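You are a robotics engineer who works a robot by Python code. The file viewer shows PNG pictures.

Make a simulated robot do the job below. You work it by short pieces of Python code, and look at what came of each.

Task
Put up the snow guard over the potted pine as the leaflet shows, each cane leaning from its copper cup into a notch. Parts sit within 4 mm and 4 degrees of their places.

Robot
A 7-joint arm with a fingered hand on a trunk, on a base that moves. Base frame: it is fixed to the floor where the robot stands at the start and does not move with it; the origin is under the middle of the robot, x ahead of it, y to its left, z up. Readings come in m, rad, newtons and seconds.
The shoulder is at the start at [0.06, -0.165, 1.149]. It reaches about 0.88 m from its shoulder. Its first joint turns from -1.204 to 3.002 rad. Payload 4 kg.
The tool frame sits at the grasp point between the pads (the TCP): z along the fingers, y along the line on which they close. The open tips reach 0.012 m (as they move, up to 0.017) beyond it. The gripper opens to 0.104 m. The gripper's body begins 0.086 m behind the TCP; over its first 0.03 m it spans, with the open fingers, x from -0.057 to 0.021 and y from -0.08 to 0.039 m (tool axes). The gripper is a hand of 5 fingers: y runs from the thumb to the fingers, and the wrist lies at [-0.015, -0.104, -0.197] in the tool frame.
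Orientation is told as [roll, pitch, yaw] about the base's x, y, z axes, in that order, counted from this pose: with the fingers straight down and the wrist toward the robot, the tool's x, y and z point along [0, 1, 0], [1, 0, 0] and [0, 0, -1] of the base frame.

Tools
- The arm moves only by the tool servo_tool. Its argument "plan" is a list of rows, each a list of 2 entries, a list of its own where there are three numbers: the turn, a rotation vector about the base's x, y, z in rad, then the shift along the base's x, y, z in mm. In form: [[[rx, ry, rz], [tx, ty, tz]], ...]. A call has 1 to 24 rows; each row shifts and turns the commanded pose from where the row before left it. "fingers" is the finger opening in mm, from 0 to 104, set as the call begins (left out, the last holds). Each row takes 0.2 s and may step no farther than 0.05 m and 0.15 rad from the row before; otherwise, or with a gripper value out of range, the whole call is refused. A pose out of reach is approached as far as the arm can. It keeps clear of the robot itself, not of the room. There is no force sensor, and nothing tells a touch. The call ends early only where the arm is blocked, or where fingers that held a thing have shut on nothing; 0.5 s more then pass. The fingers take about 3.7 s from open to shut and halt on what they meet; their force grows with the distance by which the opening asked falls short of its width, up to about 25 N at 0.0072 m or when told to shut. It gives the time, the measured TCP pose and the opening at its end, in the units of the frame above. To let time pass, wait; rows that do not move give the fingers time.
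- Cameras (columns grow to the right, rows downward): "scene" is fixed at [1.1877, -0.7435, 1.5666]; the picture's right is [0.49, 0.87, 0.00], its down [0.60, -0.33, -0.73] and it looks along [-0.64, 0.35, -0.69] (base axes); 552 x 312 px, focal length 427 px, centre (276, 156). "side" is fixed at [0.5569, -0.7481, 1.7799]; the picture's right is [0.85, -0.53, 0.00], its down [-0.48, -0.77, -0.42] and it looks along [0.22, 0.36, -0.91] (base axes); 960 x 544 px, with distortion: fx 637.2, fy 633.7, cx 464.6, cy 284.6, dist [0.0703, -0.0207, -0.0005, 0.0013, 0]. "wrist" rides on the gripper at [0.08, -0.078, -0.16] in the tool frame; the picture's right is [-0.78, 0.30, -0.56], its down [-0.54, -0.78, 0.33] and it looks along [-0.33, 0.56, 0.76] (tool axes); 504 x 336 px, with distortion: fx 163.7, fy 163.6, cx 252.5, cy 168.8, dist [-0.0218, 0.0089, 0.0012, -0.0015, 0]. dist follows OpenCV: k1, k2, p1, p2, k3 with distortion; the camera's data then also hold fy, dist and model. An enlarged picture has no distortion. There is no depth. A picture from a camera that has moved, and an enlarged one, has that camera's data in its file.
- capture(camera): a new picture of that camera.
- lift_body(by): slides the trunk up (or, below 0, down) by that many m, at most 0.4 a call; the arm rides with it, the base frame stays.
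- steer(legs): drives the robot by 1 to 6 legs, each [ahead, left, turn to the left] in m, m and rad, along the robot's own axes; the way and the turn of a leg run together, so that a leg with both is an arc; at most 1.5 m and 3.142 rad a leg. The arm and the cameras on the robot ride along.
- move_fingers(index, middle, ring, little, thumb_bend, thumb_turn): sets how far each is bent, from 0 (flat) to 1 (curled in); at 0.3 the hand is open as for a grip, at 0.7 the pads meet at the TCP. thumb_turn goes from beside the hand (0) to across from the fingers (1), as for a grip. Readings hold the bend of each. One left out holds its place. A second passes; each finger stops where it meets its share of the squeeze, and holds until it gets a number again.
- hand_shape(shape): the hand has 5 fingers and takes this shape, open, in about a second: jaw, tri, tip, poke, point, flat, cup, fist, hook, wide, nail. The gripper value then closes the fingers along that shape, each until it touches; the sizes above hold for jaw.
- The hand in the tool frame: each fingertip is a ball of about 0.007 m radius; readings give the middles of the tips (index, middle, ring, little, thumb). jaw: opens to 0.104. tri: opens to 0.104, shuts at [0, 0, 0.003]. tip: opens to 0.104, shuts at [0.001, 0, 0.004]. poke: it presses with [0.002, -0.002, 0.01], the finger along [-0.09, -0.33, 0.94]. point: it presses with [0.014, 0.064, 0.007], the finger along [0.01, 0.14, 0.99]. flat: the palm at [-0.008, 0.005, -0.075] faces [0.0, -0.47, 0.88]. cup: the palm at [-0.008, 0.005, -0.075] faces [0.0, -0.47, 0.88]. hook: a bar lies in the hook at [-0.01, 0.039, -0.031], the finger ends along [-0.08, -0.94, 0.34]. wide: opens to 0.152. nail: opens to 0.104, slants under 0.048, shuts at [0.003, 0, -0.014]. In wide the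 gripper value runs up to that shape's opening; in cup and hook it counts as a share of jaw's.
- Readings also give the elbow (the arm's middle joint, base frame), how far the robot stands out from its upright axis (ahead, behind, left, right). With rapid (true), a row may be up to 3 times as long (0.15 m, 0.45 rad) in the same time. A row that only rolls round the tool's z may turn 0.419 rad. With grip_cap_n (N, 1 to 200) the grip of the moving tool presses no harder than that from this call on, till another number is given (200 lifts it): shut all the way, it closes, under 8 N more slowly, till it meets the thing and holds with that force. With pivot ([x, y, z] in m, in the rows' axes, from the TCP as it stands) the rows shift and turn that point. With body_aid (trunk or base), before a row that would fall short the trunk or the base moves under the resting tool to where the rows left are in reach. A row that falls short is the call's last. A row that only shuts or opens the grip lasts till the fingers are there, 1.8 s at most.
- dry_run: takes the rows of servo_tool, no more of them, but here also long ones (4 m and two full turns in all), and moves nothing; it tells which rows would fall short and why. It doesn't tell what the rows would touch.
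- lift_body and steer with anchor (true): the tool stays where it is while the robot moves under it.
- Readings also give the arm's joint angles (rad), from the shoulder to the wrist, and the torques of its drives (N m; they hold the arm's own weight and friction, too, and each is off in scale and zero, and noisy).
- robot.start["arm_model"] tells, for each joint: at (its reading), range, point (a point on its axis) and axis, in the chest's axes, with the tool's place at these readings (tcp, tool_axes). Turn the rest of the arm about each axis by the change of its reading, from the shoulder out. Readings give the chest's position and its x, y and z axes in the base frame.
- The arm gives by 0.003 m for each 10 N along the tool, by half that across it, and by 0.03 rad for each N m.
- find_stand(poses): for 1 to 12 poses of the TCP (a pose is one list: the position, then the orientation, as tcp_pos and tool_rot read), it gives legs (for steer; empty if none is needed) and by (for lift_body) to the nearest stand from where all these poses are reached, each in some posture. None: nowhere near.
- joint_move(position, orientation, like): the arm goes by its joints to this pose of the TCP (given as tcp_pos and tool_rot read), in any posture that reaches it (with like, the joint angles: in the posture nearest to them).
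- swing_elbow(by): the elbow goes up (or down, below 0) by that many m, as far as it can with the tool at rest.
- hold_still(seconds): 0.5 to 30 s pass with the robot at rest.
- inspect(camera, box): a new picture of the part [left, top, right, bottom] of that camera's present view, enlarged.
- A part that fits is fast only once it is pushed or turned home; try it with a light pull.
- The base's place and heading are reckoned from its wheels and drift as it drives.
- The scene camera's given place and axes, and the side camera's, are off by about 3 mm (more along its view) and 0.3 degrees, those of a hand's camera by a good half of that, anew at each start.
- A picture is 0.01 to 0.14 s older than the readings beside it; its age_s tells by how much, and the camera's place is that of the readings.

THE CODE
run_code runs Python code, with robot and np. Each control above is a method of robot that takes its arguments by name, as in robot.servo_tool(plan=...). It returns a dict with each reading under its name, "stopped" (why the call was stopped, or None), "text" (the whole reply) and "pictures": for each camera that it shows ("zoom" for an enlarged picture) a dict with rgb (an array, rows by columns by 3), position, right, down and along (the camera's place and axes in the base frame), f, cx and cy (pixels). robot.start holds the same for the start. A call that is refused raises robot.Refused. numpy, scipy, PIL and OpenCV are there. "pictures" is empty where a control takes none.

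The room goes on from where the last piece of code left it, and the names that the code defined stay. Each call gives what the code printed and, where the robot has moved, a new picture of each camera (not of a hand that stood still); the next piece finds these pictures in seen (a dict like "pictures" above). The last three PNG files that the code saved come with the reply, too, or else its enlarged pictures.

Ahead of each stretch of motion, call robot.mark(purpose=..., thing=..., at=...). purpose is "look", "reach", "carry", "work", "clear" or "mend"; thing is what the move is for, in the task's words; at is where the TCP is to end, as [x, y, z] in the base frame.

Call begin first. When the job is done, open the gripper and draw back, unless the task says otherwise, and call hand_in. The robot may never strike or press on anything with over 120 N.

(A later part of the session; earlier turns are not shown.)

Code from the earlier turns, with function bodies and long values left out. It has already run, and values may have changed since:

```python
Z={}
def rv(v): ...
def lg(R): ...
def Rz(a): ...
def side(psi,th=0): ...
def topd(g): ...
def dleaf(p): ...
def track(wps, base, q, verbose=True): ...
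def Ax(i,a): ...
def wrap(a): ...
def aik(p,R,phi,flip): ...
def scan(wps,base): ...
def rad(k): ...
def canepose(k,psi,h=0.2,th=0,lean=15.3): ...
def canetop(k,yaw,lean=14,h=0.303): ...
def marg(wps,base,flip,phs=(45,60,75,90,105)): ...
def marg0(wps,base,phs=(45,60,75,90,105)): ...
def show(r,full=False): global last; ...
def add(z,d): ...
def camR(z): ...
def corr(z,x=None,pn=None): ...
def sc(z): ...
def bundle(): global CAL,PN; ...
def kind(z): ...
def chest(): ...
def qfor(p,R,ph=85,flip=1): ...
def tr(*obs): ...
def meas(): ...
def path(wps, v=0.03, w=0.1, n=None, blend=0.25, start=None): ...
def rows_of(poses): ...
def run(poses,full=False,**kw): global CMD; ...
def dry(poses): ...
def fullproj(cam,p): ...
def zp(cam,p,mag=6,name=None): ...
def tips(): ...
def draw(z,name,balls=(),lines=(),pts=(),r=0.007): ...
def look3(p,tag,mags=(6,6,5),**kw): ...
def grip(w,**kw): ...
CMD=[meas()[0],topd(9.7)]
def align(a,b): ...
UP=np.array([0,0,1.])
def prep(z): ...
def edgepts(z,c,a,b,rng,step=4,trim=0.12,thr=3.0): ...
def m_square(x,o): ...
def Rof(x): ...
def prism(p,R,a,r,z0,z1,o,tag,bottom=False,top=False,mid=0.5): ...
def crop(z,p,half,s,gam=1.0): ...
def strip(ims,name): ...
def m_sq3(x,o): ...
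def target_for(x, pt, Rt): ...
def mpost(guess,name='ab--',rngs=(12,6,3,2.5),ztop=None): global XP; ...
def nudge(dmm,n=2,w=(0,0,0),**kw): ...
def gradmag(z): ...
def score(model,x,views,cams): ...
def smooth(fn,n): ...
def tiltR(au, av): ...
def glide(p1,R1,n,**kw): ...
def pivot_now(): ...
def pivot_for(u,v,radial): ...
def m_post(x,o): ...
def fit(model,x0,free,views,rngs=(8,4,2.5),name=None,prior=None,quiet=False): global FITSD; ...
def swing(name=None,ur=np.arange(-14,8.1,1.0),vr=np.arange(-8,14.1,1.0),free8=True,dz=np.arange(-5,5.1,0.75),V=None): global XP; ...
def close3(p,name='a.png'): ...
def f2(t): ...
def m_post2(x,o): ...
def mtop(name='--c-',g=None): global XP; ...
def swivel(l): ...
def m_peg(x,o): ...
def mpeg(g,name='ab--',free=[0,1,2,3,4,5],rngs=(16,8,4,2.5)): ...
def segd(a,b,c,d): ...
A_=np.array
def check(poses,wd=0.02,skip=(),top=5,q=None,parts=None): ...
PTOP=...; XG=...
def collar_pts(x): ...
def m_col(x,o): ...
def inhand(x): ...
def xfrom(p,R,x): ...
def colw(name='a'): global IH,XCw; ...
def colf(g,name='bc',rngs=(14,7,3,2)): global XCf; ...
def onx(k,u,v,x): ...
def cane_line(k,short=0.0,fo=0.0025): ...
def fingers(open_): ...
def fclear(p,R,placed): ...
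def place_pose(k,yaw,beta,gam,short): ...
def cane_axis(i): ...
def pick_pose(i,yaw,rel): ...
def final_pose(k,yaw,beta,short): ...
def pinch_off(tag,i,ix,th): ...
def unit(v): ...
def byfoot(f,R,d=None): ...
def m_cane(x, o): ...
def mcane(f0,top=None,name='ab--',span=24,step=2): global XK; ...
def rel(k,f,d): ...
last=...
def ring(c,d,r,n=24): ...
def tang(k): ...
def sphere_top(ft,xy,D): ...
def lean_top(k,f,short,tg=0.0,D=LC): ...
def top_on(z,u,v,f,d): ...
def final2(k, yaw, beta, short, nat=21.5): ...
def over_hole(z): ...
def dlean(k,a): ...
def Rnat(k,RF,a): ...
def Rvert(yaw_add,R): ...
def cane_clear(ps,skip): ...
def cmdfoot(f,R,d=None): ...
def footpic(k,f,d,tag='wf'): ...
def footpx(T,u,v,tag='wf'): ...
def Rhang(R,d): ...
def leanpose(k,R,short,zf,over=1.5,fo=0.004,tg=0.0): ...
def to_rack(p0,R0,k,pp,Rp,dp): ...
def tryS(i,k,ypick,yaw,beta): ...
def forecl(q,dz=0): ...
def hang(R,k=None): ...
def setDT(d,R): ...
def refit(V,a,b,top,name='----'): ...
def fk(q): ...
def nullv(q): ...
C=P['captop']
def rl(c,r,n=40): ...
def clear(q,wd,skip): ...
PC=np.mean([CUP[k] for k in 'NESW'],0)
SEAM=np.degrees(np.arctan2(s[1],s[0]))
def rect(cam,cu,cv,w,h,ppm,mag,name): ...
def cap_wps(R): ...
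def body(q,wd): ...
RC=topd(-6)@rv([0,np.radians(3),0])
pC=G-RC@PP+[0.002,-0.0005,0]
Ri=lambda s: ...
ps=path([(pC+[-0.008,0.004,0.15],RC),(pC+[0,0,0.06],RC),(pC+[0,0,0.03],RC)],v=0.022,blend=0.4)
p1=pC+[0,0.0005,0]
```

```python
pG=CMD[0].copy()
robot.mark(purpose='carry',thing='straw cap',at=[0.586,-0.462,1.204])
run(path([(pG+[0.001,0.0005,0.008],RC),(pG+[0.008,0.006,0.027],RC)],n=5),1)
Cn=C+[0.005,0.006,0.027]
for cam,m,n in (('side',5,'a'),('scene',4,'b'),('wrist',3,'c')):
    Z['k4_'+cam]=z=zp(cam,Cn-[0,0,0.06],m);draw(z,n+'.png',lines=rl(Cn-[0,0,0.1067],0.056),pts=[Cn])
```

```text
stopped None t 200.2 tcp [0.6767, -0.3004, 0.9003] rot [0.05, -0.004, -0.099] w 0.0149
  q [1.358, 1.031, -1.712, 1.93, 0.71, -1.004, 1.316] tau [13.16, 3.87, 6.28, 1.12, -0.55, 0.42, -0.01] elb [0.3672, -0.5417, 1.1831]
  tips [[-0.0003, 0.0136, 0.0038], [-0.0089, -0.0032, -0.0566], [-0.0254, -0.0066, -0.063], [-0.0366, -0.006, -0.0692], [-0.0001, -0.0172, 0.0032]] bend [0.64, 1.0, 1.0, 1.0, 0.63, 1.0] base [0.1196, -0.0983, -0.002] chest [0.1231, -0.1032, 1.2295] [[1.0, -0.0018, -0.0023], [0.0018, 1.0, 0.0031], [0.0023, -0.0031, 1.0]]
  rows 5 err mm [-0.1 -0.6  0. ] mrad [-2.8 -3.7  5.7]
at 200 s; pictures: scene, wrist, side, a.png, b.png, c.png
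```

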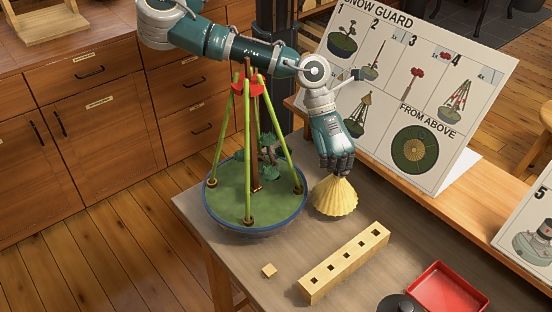

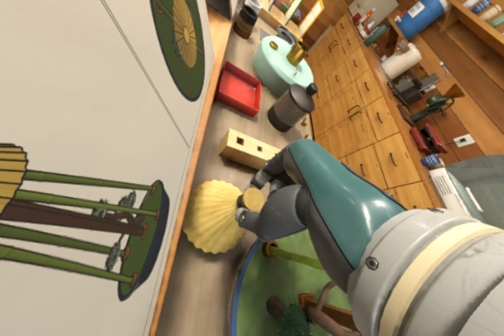

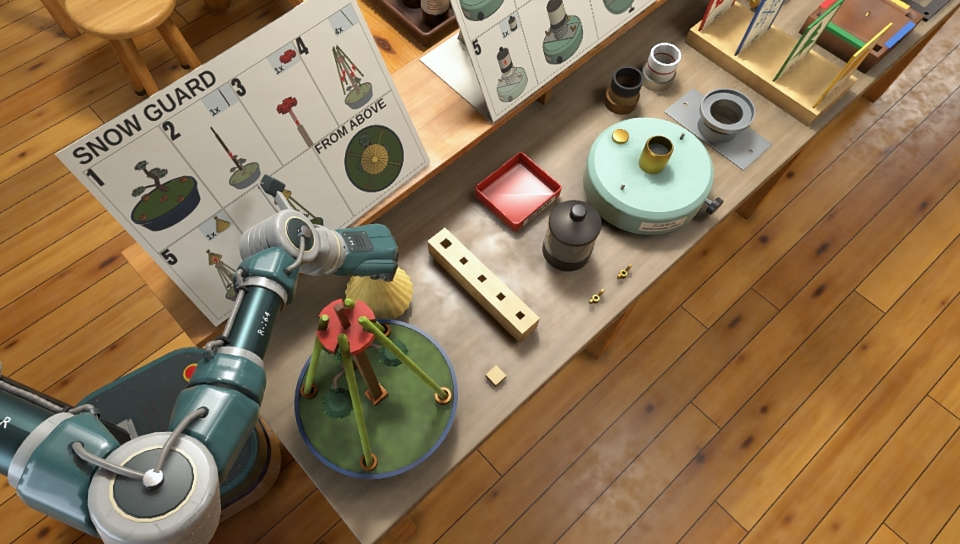

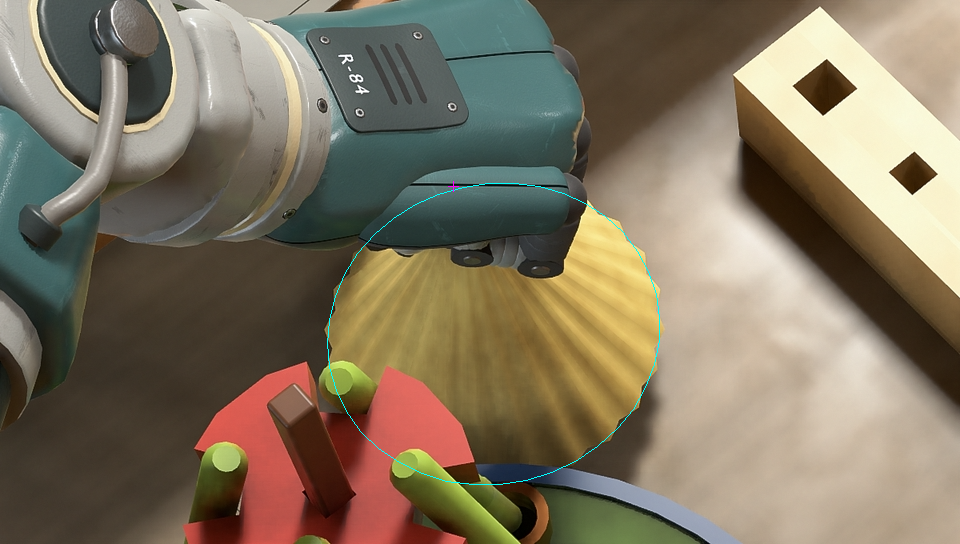

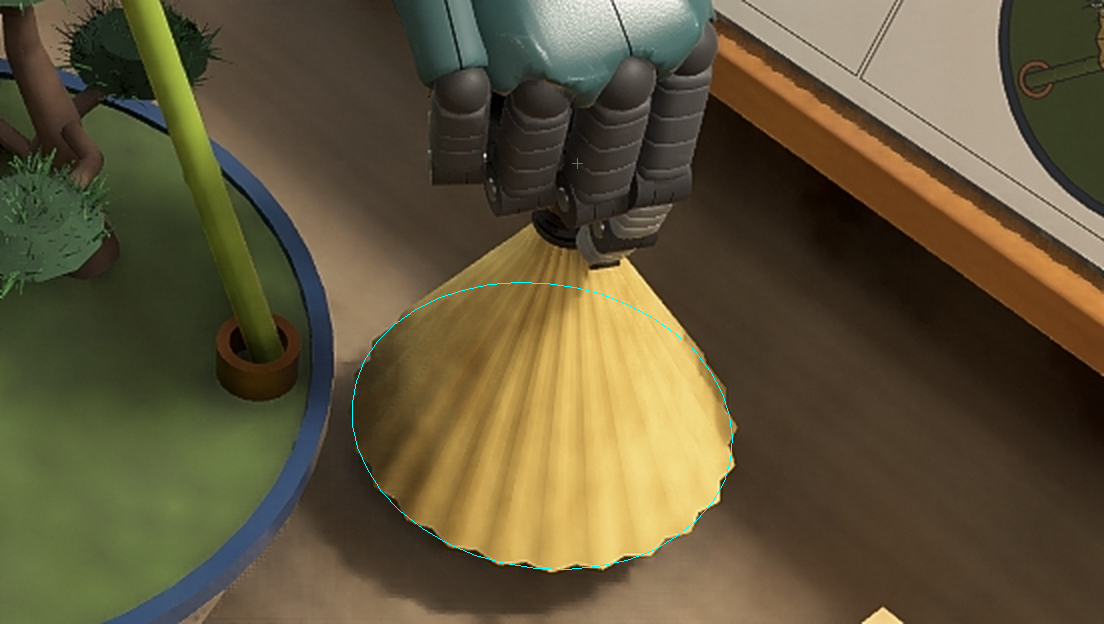

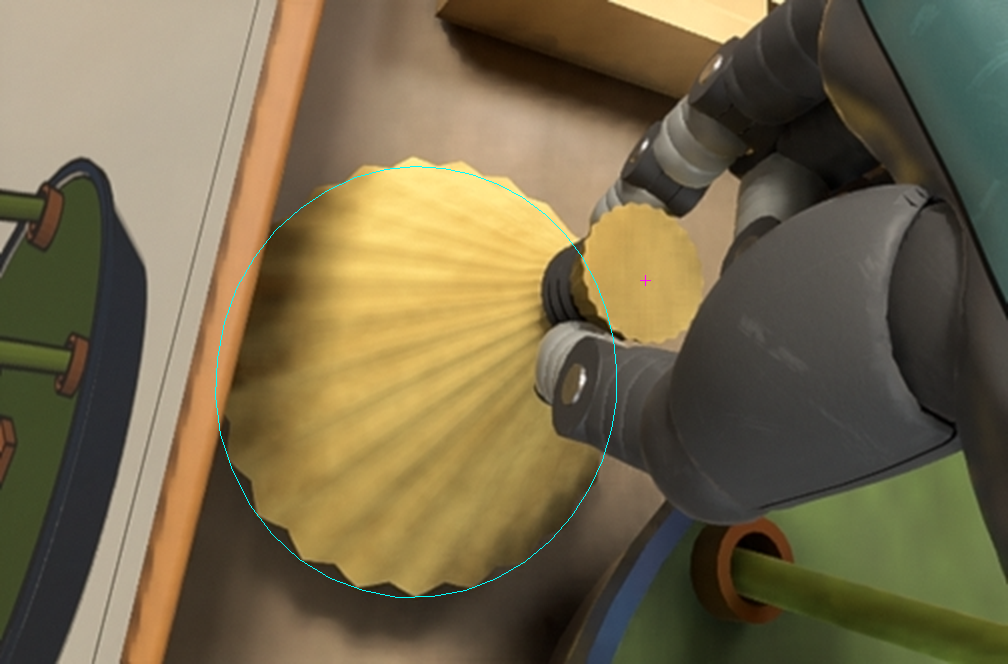

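```python
g=XG.copy();g[3]=0.0094;g[4]=0.001
XG2,PT2,V=mpeg(g,name='ab--',rngs=(8,4,2.5))
CT=CMD[1].T@(Cn-CMD[0]);print(CT)
RT=rv([0,0,np.radians(10.3-SEAM)])@RC
def bycap(top,R): return (A_(top)-R@CT,R)
Ri=lambda s:rv(s*lg(RT@RC.T))@RC
HC=0.1067
wps=[(pG+[0.010,0.008,0.05],RC),(pG+[0.010,0.008,0.075],RC),(pG+[0.005,0.001,0.125],RC),(A_([0.668,-0.312,1.20]),Ri(0.1)),(A_([0.645,-0.352,1.302]),Ri(0.4)),bycap(np.r_[PT2[:2]+[0.003,0.006],1.205+HC],Ri(0.97)),bycap(np.r_[PT2[:2],1.189+HC],RT)]
ps=path(wps,n=24,blend=0.4);check(ps,wd=0.025,skip=('cap','cap2'));t=dry(ps)
for p,R in ps:
    c=p+R@CT-[0,0,HC];print(c.round(3),'pot %.3f'%(np.linalg.norm(c[:2]-PC[:2])-0.178),'peg %.3f'%(np.linalg.norm(c[:2]-PT2[:2])-0.056),'leaf %.3f'%(dleaf(c+0.056*A_([-0.2245,0.9745,0]))))
```

```text
fit n 632 med 0.41 inl 0.78
foot uvz [  0.09   0.07 -39.72] tilt [0.45 0.04] yaw 9.62 top [ 583.2  -463.8  1181.59] [ 13.9685   0.7    311.14   372.6789   7.809 ]
[ 0.0011 -0.005  -0.0134]
rows 24 margin (0.37, 6, 21) q end [ 1.99  1.35 -1.28  1.63  1.8  -1.61  0.01] elbow [ 0.283 -0.606  1.288]
[((0.031, 0), ('fore3', 'collar')), ((0.032, 0), ('fore2', 'collar')), ((0.033, 0), ('fore2', 'c2')), ((0.033, 0), ('fore3', 'c2')), ((0.04, 0), ('cam', 'leaf'))]
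24 every row is in reach
[ 0.673 -0.298  0.815] pot 0.008 peg 0.132 leaf 0.095
[ 0.674 -0.297  0.831] pot 0.009 peg 0.134 leaf 0.079
[ 0.674 -0.297  0.855] pot 0.009 peg 0.133 leaf 0.056
[ 0.671 -0.3    0.879] pot 0.006 peg 0.130 leaf 0.035
[ 0.669 -0.303  0.904] pot 0.002 peg 0.126 leaf 0.024
[ 0.668 -0.305  0.928] pot 0.000 peg 0.124 leaf 0.031
[ 0.668 -0.306  0.952] pot -0.001 peg 0.123 leaf 0.044
[ 0.667 -0.307  0.976] pot -0.002 peg 0.122 leaf 0.056
[ 0.666 -0.307  1.001] pot -0.003 peg 0.121 leaf 0.069
[ 0.665 -0.308  1.025] pot -0.004 peg 0.120 leaf 0.081
[ 0.665 -0.309  1.049] pot -0.006 peg 0.119 leaf 0.094
[ 0.664 -0.31   1.074] pot -0.007 peg 0.117 leaf 0.107
[ 0.662 -0.314  1.098] pot -0.011 peg 0.114 leaf 0.121
[ 0.659 -0.319  1.121] pot -0.017 peg 0.108 leaf 0.136
[ 0.655 -0.326  1.144] pot -0.025 peg 0.099 leaf 0.153
[ 0.65  -0.335  1.166] pot -0.035 peg 0.089 leaf 0.170
[ 0.643 -0.346  1.187] pot -0.048 peg 0.076 leaf 0.189
[ 0.634 -0.364  1.201] pot -0.068 peg 0.057 leaf 0.208
[ 0.623 -0.385  1.207] pot -0.091 peg 0.033 leaf 0.227
[ 0.612 -0.406  1.207] pot -0.116 peg 0.008 leaf 0.243
[ 0.601 -0.428  1.206] pot -0.141 peg -0.016 leaf 0.259
[ 0.59  -0.45   1.205] pot -0.165 peg -0.041 leaf 0.275
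[ 0.585 -0.461  1.196] pot -0.176 peg -0.053 leaf 0.279
[ 0.583 -0.464  1.189] pot -0.175 peg -0.056 leaf 0.277
at 200 s; pictures: scene, wrist, side, a.png, b.png
```

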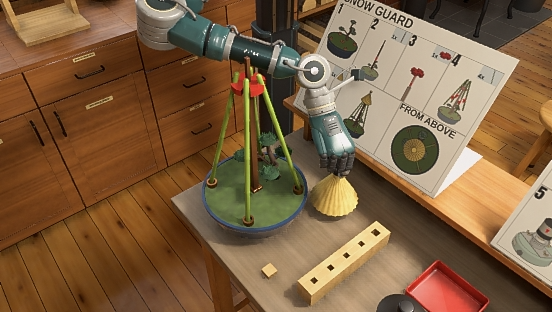

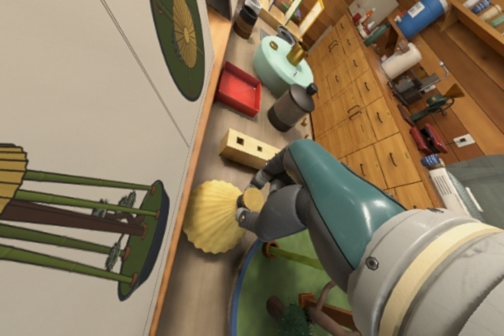

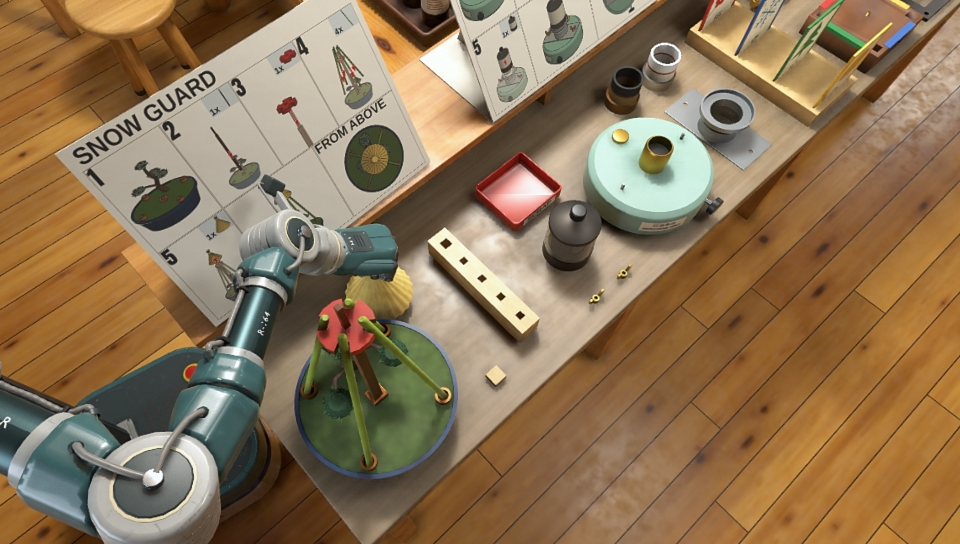

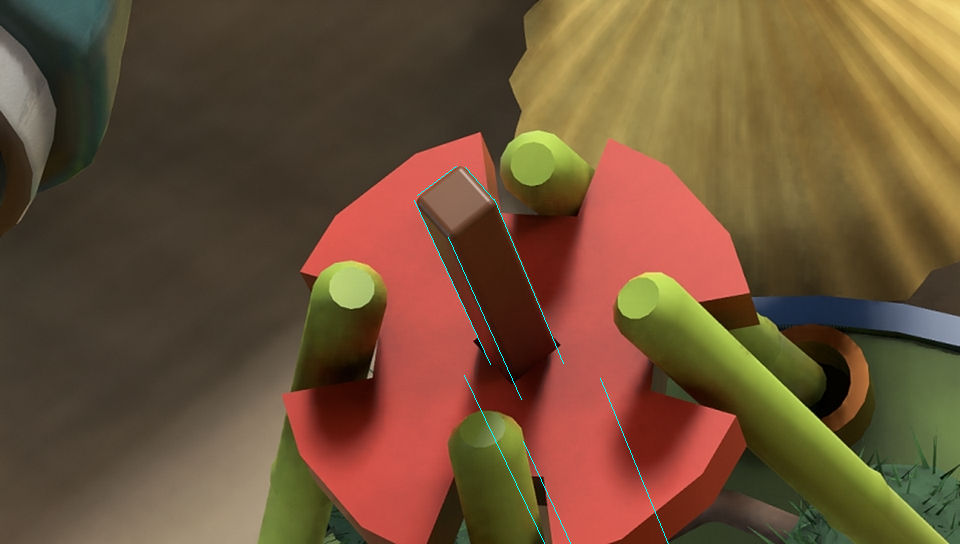

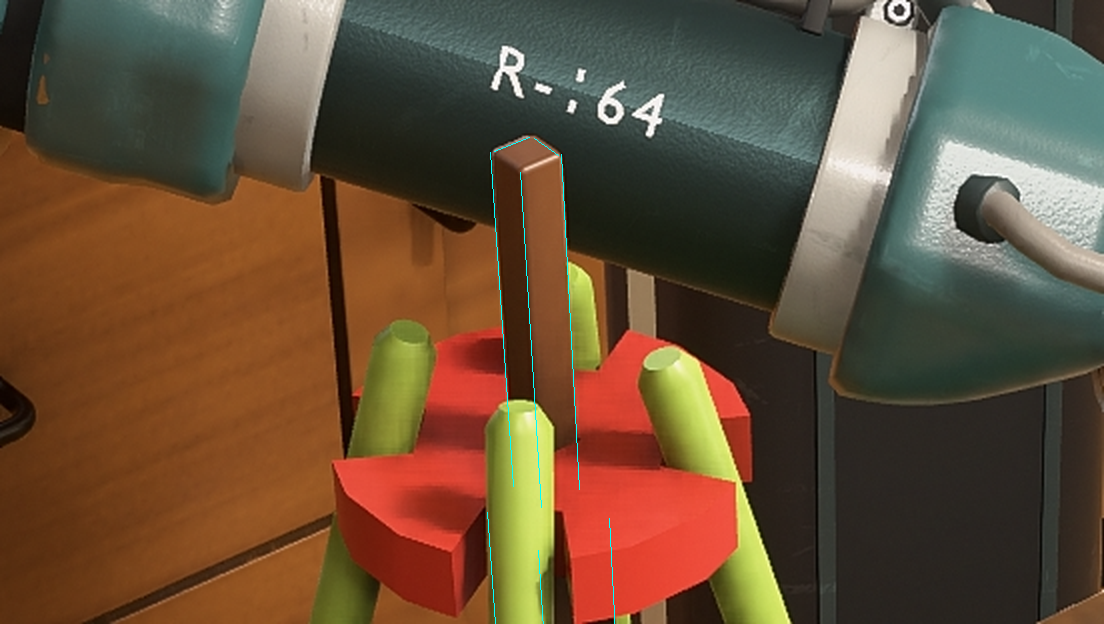

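```python
run(ps,1)
def cappics(tag,top=None,d=UP):
    top=CMD[0]+CMD[1]@CT if top is None else top
    for cam,m,n in (('side',3.5,'a'),('scene',3,'b'),('wrist',3,'c')):
        Z[tag+'_'+cam]=z=zp(cam,top-[0,0,0.085],m);draw(z,n+'.png',lines=ring(top-d*HC,d,0.056,96)+ring(top,d,0.013),pts=[top,PT2])
cappics('k5')
```

```text
stopped None t 205.6 tcp [0.5871, -0.4616, 1.2813] rot [0.053, -0.005, 0.385] w 0.0151
  q [2.004, 1.346, -1.285, 1.651, 1.798, -1.614, 0.031] tau [8.98, -2.4, 5.3, -0.7, 0.05, 0.87, 0.08] elb [0.2655, -0.5934, 1.272]
  tips [[-0.0003, 0.0136, 0.0038], [-0.0089, -0.0032, -0.0566], [-0.0252, -0.0051, -0.0639], [-0.0366, -0.006, -0.0692], [-0.0001, -0.0172, 0.0032]] bend [0.64, 1.0, 1.0, 1.0, 0.63, 1.0] base [0.1196, -0.0983, -0.002] chest [0.1234, -0.1044, 1.228] [[1.0, -0.0017, -0.0016], [0.0017, 1.0, 0.004], [0.0016, -0.004, 1.0]]
  rows 24 err mm [-0.8  0.7 -1. ] mrad [ 2.5 -4.4  3.6]
at 206 s; pictures: scene, wrist, side, a.png, b.png, c.png
```

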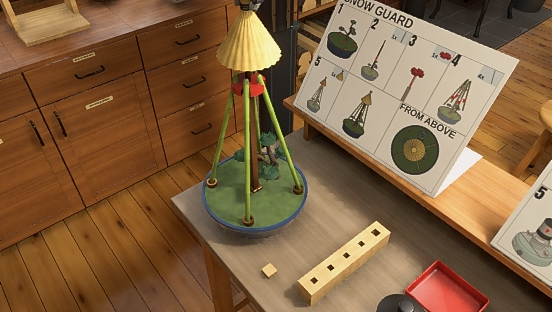

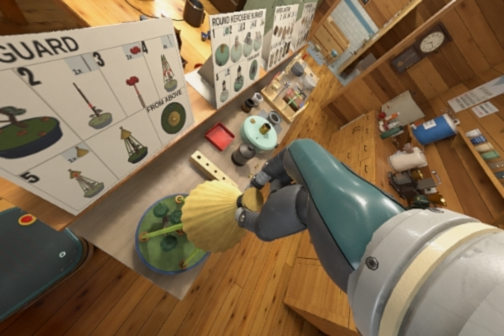

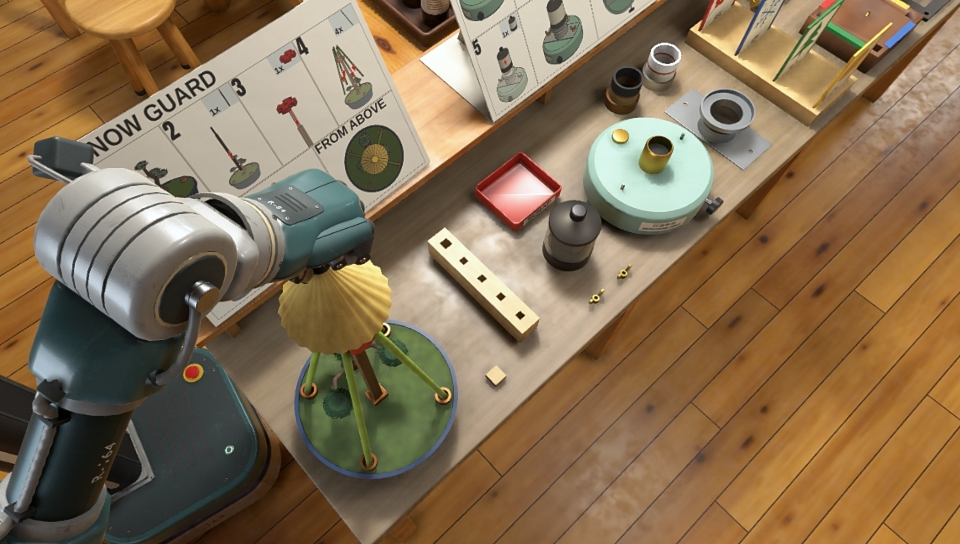

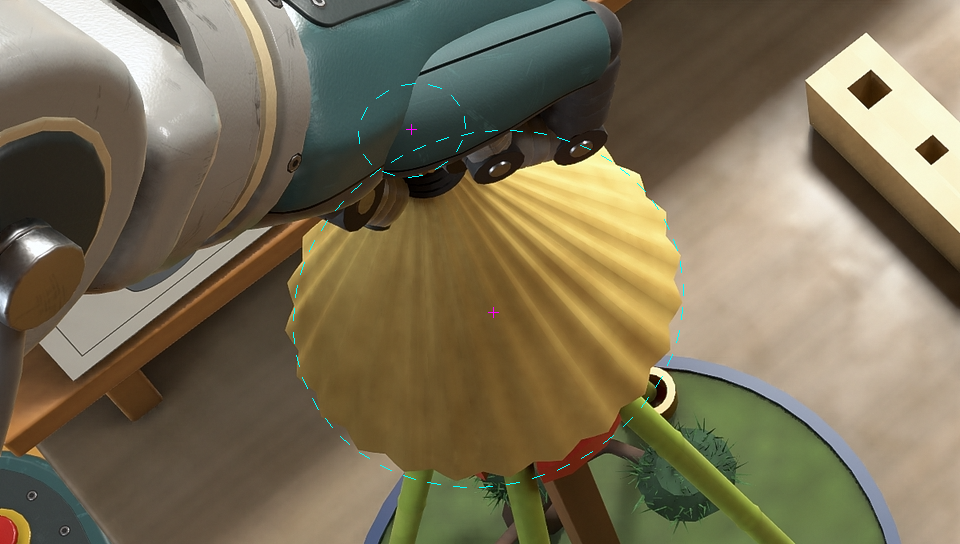

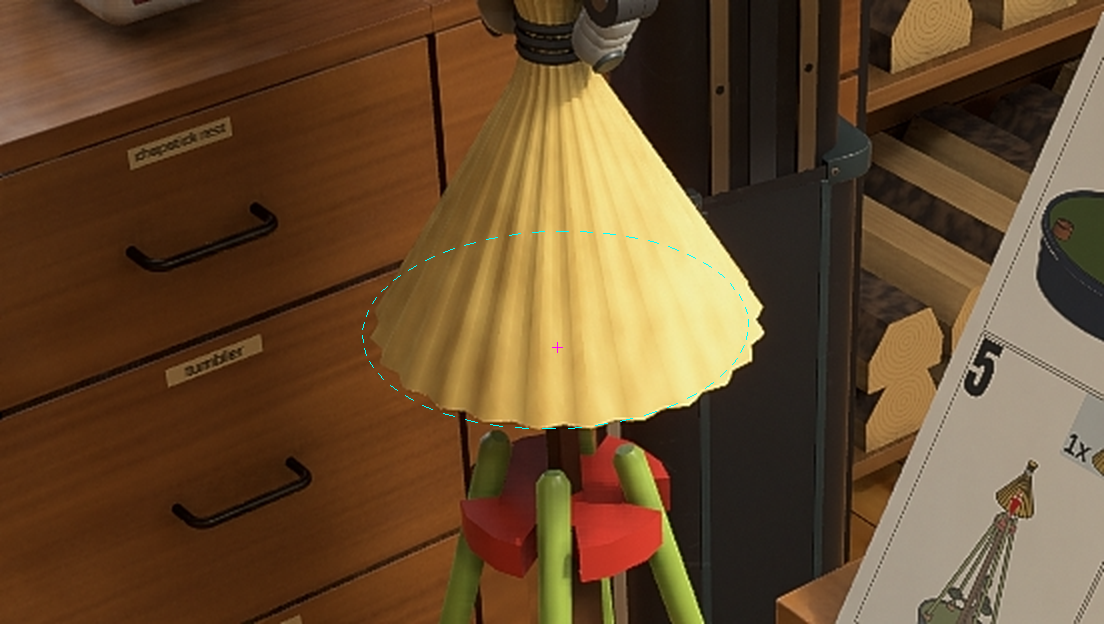

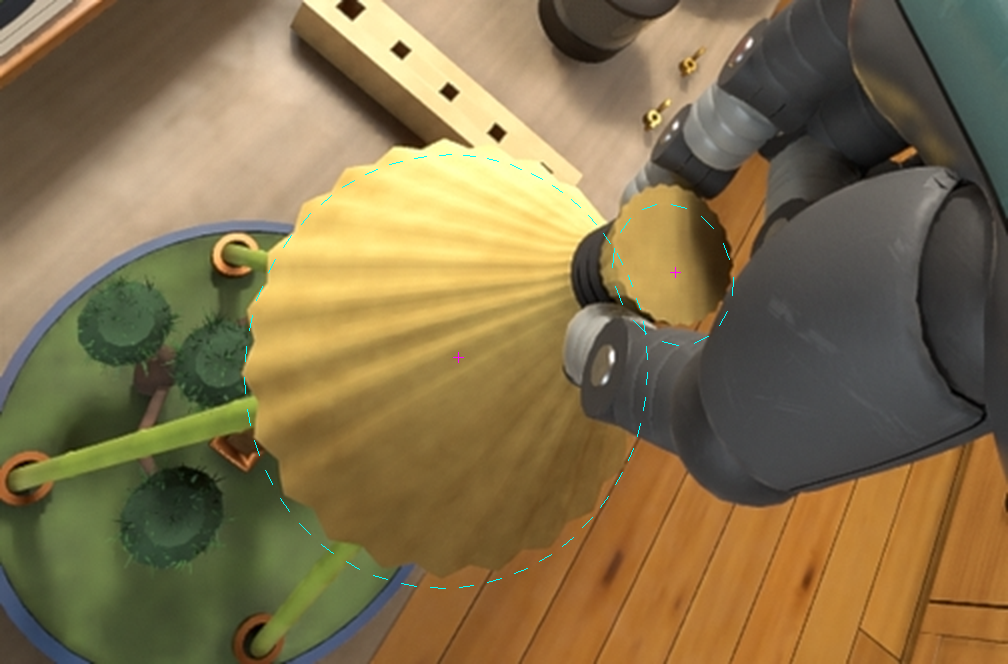

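```python
def m_cap(x,o):
    R=rv([x[3],x[4],0])@rv([0,0,x[5]]);E={};d=R[:,2];apex=x[:3]+d*0.1025
    pt=lambda j:x[:3]+R@A_([np.cos(j*np.pi/24),np.sin(j*np.pi/24),0])*(x[6] if j%2==0 else x[7])
    for j in range(48):
        a,b=pt(j),pt(j+1);m=(a+b)/2;r=unit(m-x[:3]);n=r*0.877+d*0.48
        if n@unit(o-m)>0.06: E['r',j]=(a,b,1)
    c=x[:3]+d*0.0897;n=unit(np.cross(d,o-c))
    for s in (-1,1): E['n',s]=(c-d*0.005+n*s*x[8],c+d*0.005+n*s*x[8],1)
    return E
def mcap(c0,yaw0,name='ab',free=[0,1,2,3,4,5],x0=None,search=True):
    global XH
    V=[zp('side',c0+[0,0,0.02],4),zp('scene',c0+[0,0,0.035],3)];cams=[corr(z) for z in V]
    g=np.r_[c0,0,0,yaw0,0.057,0.0545,0.0105] if x0 is None else np.r_[c0,x0[3:]]
    if search:
        cand=[g+[a,b,0,0,0,y,0,0,0] for a in (-0.001,0,0.001) for b in (-0.001,0,0.001) for y in np.radians(np.arange(-7.5,7.5,1.5))]
        g=max(cand,key=lambda g:score(m_cap,g,V,cams))
    XH=fit(m_cap,g,free,V,rngs=(6,4,2.5,2),name=name)
    d=rv([XH[3],XH[4],0])@UP
    print('rim',(XH[:3]*1000).round(1),'tilt',np.degrees(XH[3:6]).round(2),XH[6:]*1000,'socket pt vs peg',((XH[:3]+d*0.065-PT2)*1000).round(1),'top',((XH[:3]+d*HC)*1000).round(1),'sd',(FITSD[:5]*1000).round(2));return d,V
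dc,V=mcap(np.r_[PT2[:2]+[0.0003,0.0035],1.189],np.radians(10.3),free=[0,1,2,3,4,5,6,7])
```

```text
fit n 292 med 0.12 inl 0.97
rim [ 583.5 -460.1 1188.9] tilt [0.05 0.18 9.86] [57.5148 54.7202 10.5   ] socket pt vs peg [ 0.5  3.6 72.3] top [ 583.8 -460.2 1295.6] sd [0.01 0.03 0.06 0.93 0.79]
at 206 s; pictures: a.png, b.png
```

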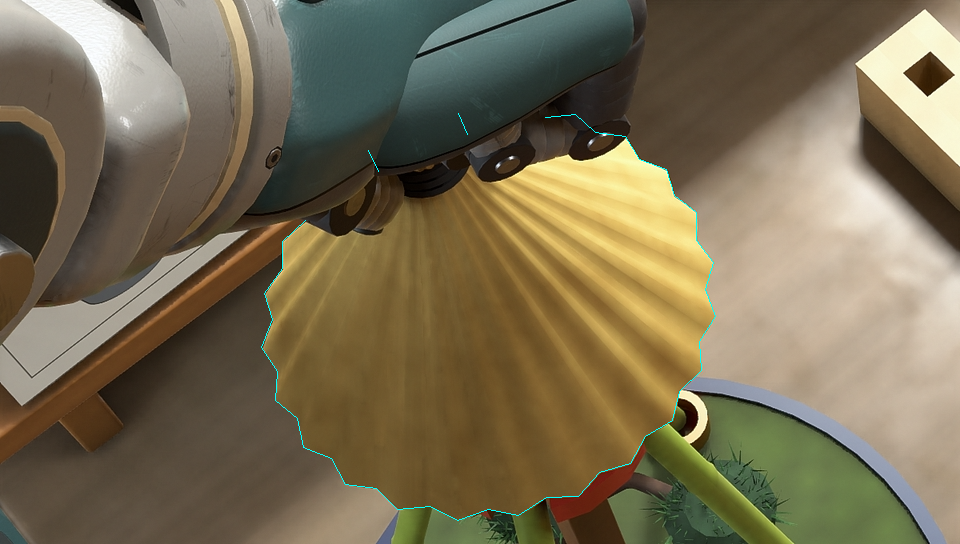

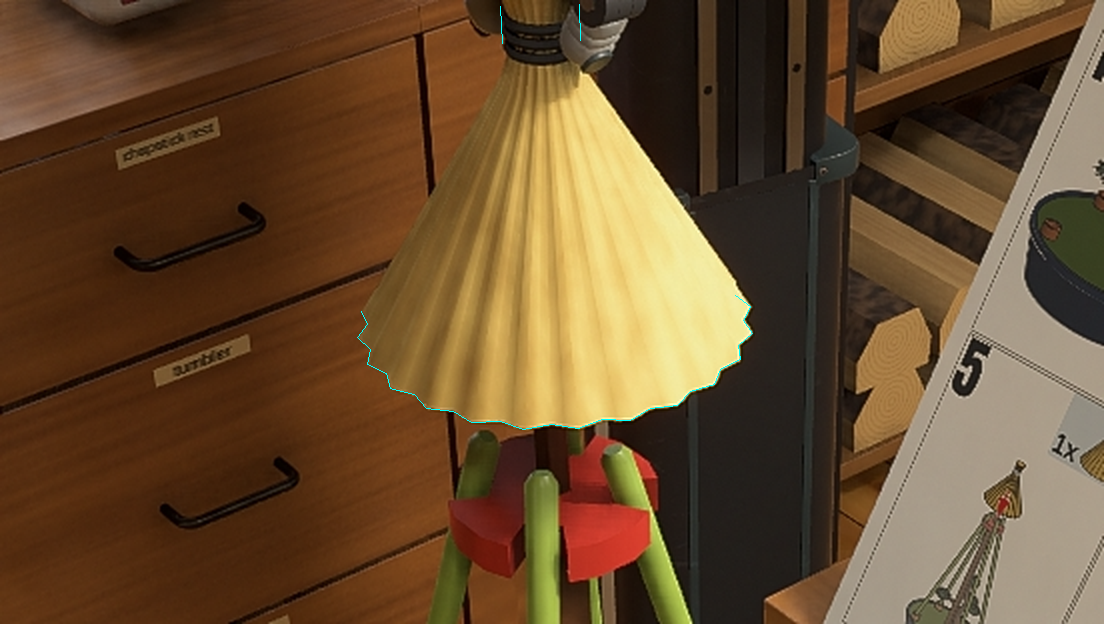

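```python
run(path([(CMD[0]+[-0.0005,-0.0036,-0.010],CMD[1]),(CMD[0]+[-0.0005,-0.0036,-0.023],CMD[1])],n=4))
dc,V=mcap(np.r_[PT2[:2],1.166],0,x0=XH)
```

```text
stopped None t 206.7 tcp [0.5855, -0.4663, 1.2599] rot [0.053, -0.006, 0.385] w 0.0151
  q [1.958, 1.393, -1.293, 1.691, 1.796, -1.562, 0.014] tau [7.91, -1.72, 5.33, -0.46, 0.07, 0.91, 0.02] elb [0.2489, -0.5948, 1.2651]
  rows 4 err mm [-1.9 -0.4  0.6] mrad [ 2.8 -5.3  3.6]
  fit n 275 med 0.11 inl 0.99
rim [ 582.5 -465.3 1166.3] tilt [0.01 0.18 9.93] [57.5148 54.7202 10.5   ] socket pt vs peg [-0.4 -1.5 49.7] top [ 582.9 -465.3 1273. ] sd [0.01 0.03 0.06 0.95 1.02]
at 207 s; pictures: scene, wrist, side, a.png, b.png
```

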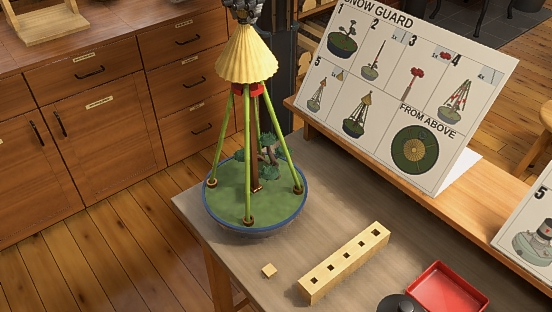

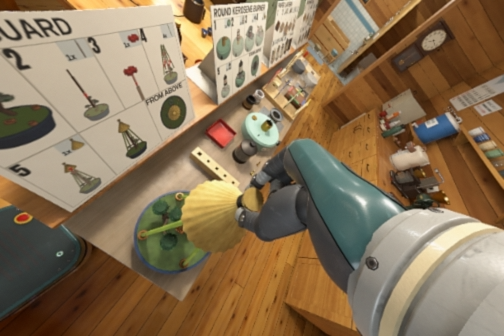

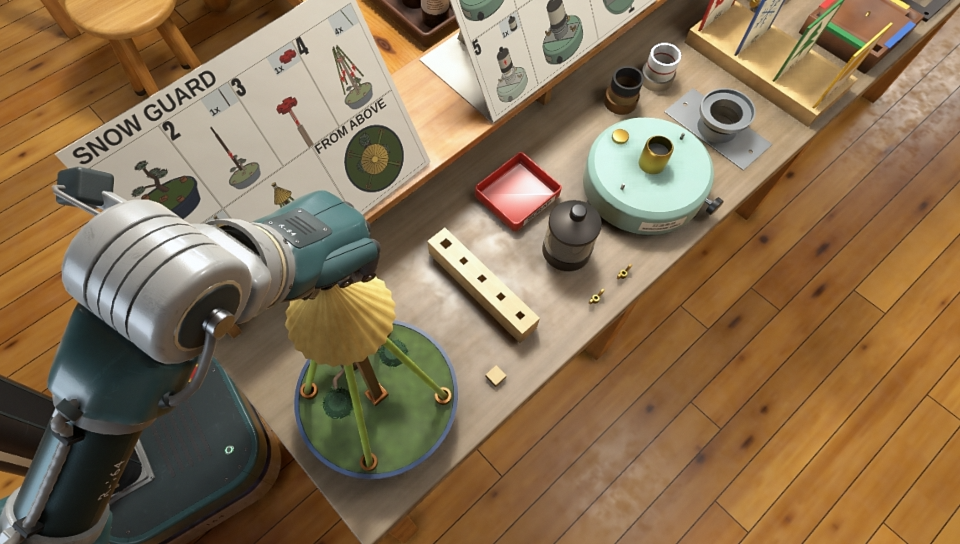

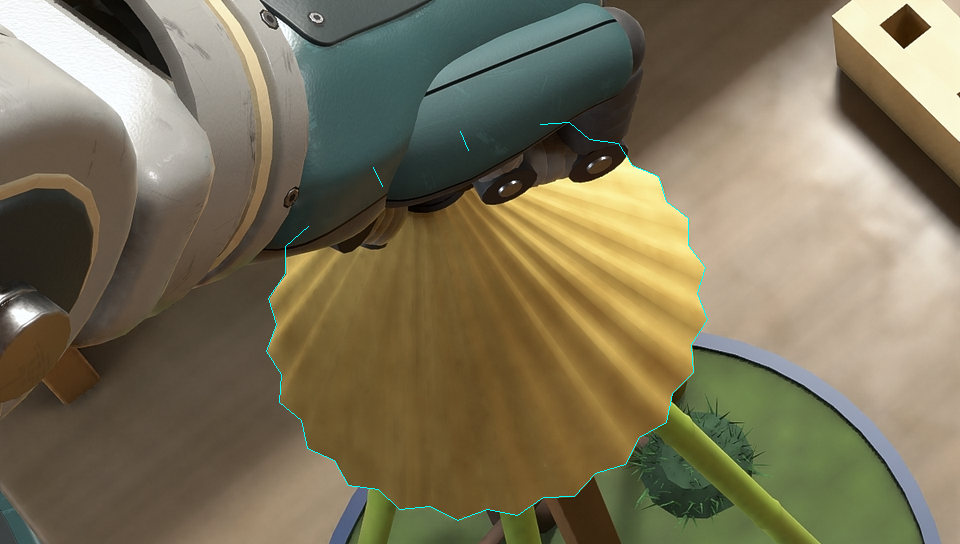

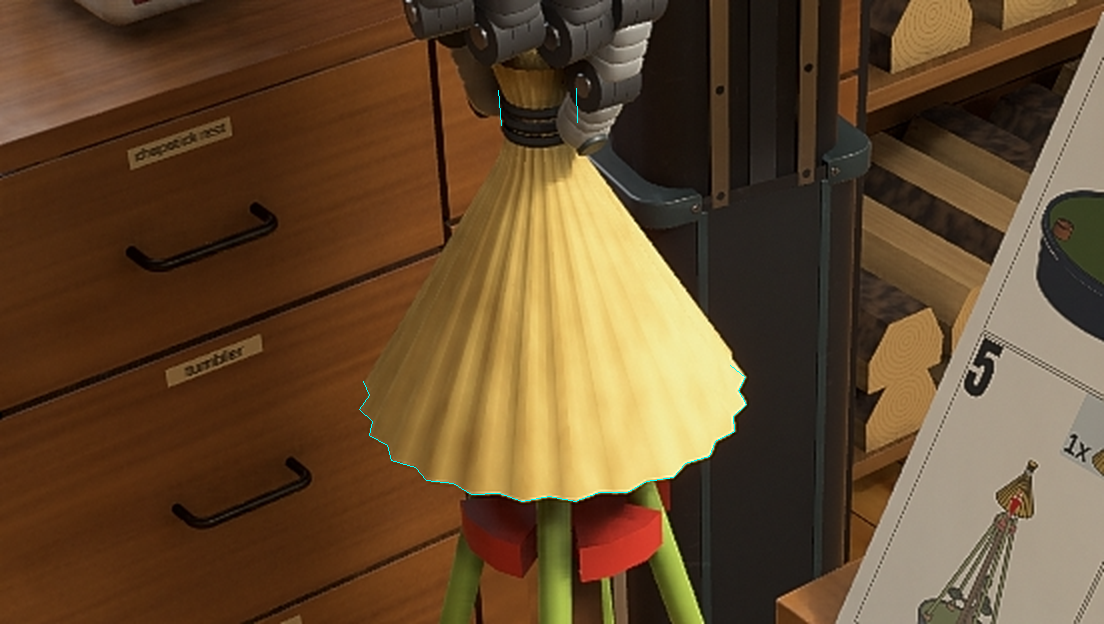

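```python
def capstep(dz,tgt,gain=0.8,n=3):
    d=rv([XH[3],XH[4],0])@UP;e=(A_(tgt)[:2]-(XH[:3]+d*0.05)[:2])*gain;z0=XH[2];p=CMD[0].copy()
    run(path([(p+np.r_[e,dz*0.35],CMD[1]),(p+np.r_[e,dz],CMD[1])],n=n))
    mcap(XH[:3]+np.r_[e,dz],0,x0=XH);print('followed %.1f of %.1f'%((XH[2]-z0)*1000,dz*1000))
    return abs(XH[2]-z0-dz)<0.0013 and np.hypot(XH[3],XH[4])<0.012
for i in range(3):
    if not capstep(-0.011,PT2): break
```

```text
stopped None t 207.6 tcp [0.5851, -0.4646, 1.2484] rot [0.053, -0.005, 0.385] w 0.0151
  q [1.937, 1.414, -1.3, 1.721, 1.794, -1.536, 0.016] tau [7.84, -1.6, 5.55, -0.55, 0.08, 0.95, 0.04] elb [0.2464, -0.598, 1.2601]
  rows 3 err mm [-2.7  0.1  0.1] mrad [ 2.5 -4.4  3.6]
  fit n 266 med 0.1 inl 0.99
rim [ 581.3 -464.1 1155.1] tilt [0.   0.24 9.93] [57.5148 54.7202 10.5   ] socket pt vs peg [-1.6 -0.3 38.5] top [ 581.8 -464.1 1261.8] sd [0.01 0.03 0.07 0.97 1.07]
followed -11.1 of -11.0
stopped None t 208.5 tcp [0.5884, -0.4657, 1.2364] rot [0.053, -0.005, 0.385] w 0.0151
  q [1.916, 1.424, -1.307, 1.735, 1.789, -1.506, 0.012] tau [7.66, -1.34, 5.63, -1.03, 0.02, 0.96, -0.01] elb [0.2437, -0.5991, 1.2553]
  rows 3 err mm [-0.8 -1.3 -0.9] mrad [ 2.5 -4.4  3.6]
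  fit n 270 med 0.11 inl 0.98
rim [ 583.9 -463.1 1144.4] tilt [-0.02  0.21  9.97] [57.5148 54.7202 10.5   ] socket pt vs peg [ 1.   0.7 27.8] top [ 584.3 -463.  1251.1] sd [0.01 0.03 0.07 0.97 1.11]
followed -10.7 of -11.0
stopped None t 209.4 tcp [0.5851, -0.4656, 1.2267] rot [0.053, -0.005, 0.385] w 0.0151
  q [1.894, 1.447, -1.314, 1.759, 1.787, -1.478, 0.007] tau [7.4, -1.22, 5.57, -0.73, 0.06, 0.94, -0.02] elb [0.2351, -0.6014, 1.2531]
  rows 3 err mm [-3.4 -0.6  0.4] mrad [ 2.5 -4.4  3.6]
  fit n 273 med 0.13 inl 0.97
rim [ 582.5 -464.2 1132.9] tilt [-0.07  0.11  9.93] [57.5148 54.7202 10.5   ] socket pt vs peg [-0.6 -0.3 16.3] top [ 582.7 -464.  1239.6] sd [0.01 0.03 0.07 0.99 1.15]
followed -11.5 of -11.0
at 209 s; pictures: scene, wrist, side, a.png, b.png
```

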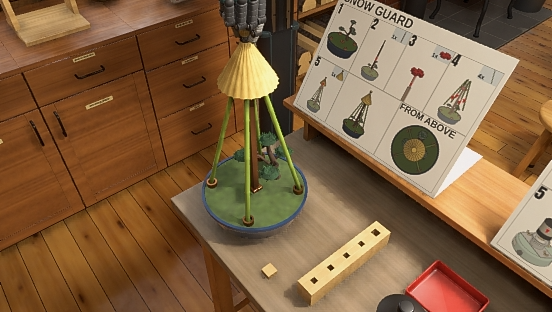

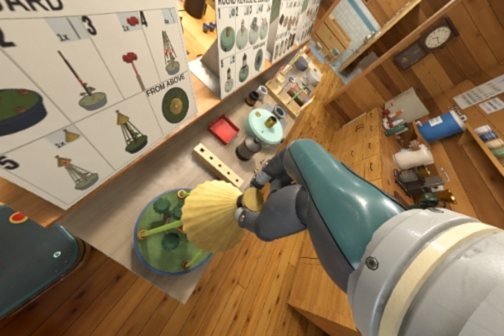

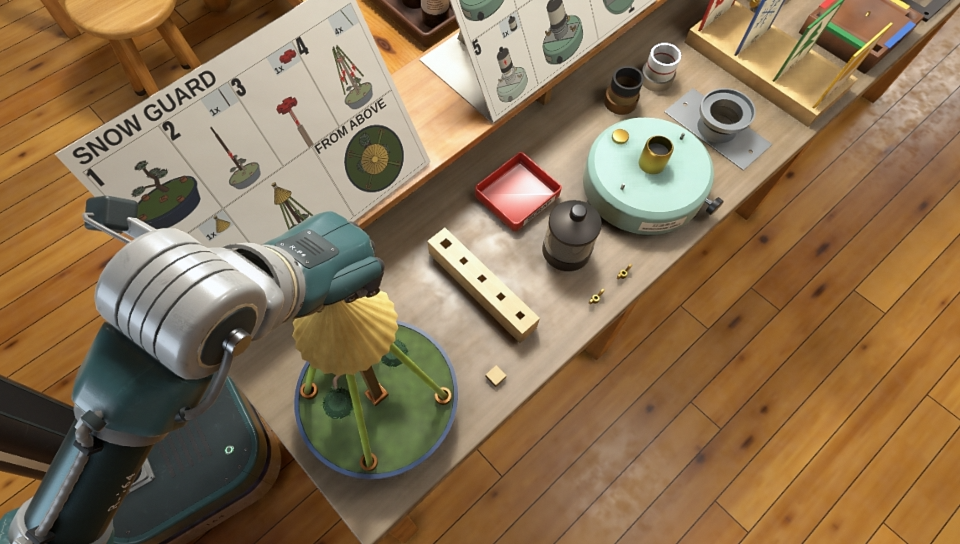

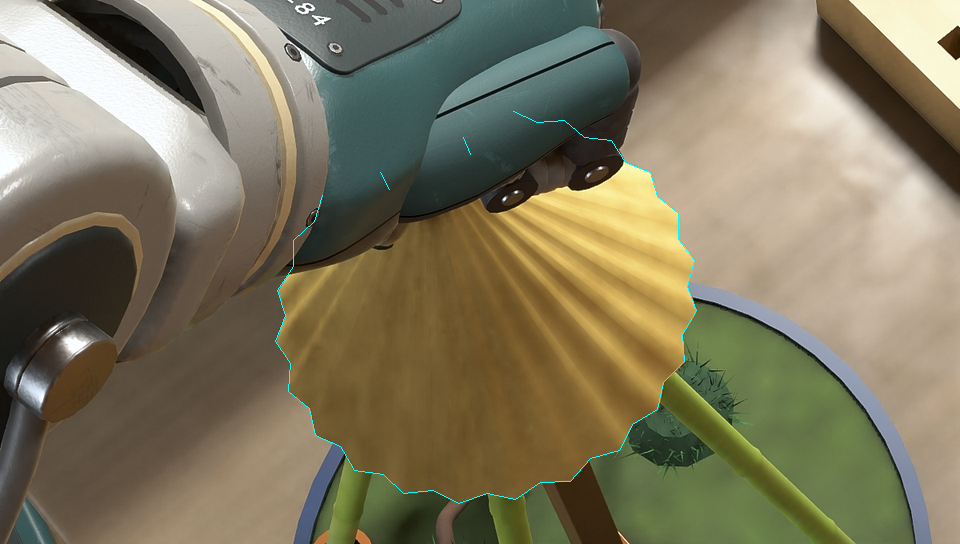

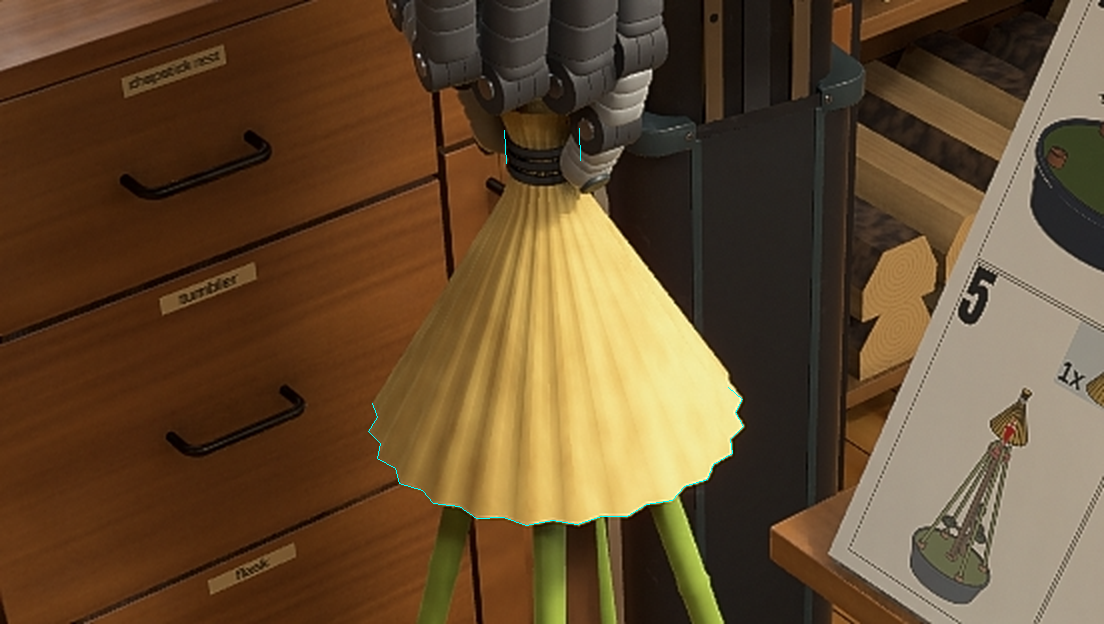

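```python
capstep(-0.013,PT2+[0,0.0005,0],gain=0.5)
```

```text
stopped None t 210.3 tcp [0.5861, -0.4651, 1.2127] rot [0.053, -0.005, 0.385] w 0.0151
  q [1.868, 1.466, -1.325, 1.78, 1.784, -1.443, 0.003] tau [7.1, -0.76, 5.67, -0.45, 0.04, 0.96, 0.04] elb [0.23, -0.6018, 1.2476]
  rows 3 err mm [-2.7 -0.5 -0.6] mrad [ 2.5 -4.4  3.6]
  fit n 265 med 0.12 inl 0.96
rim [ 583.1 -463.7 1120. ] tilt [-0.07  0.12 10.  ] [57.5148 54.7202 10.5   ] socket pt vs peg [0.  0.2 3.4] top [ 583.3 -463.6 1226.7] sd [0.01 0.04 0.07 1.08 1.22]
followed -12.9 of -13.0
at 210 s; pictures: scene, wrist, side, a.png, b.png
```

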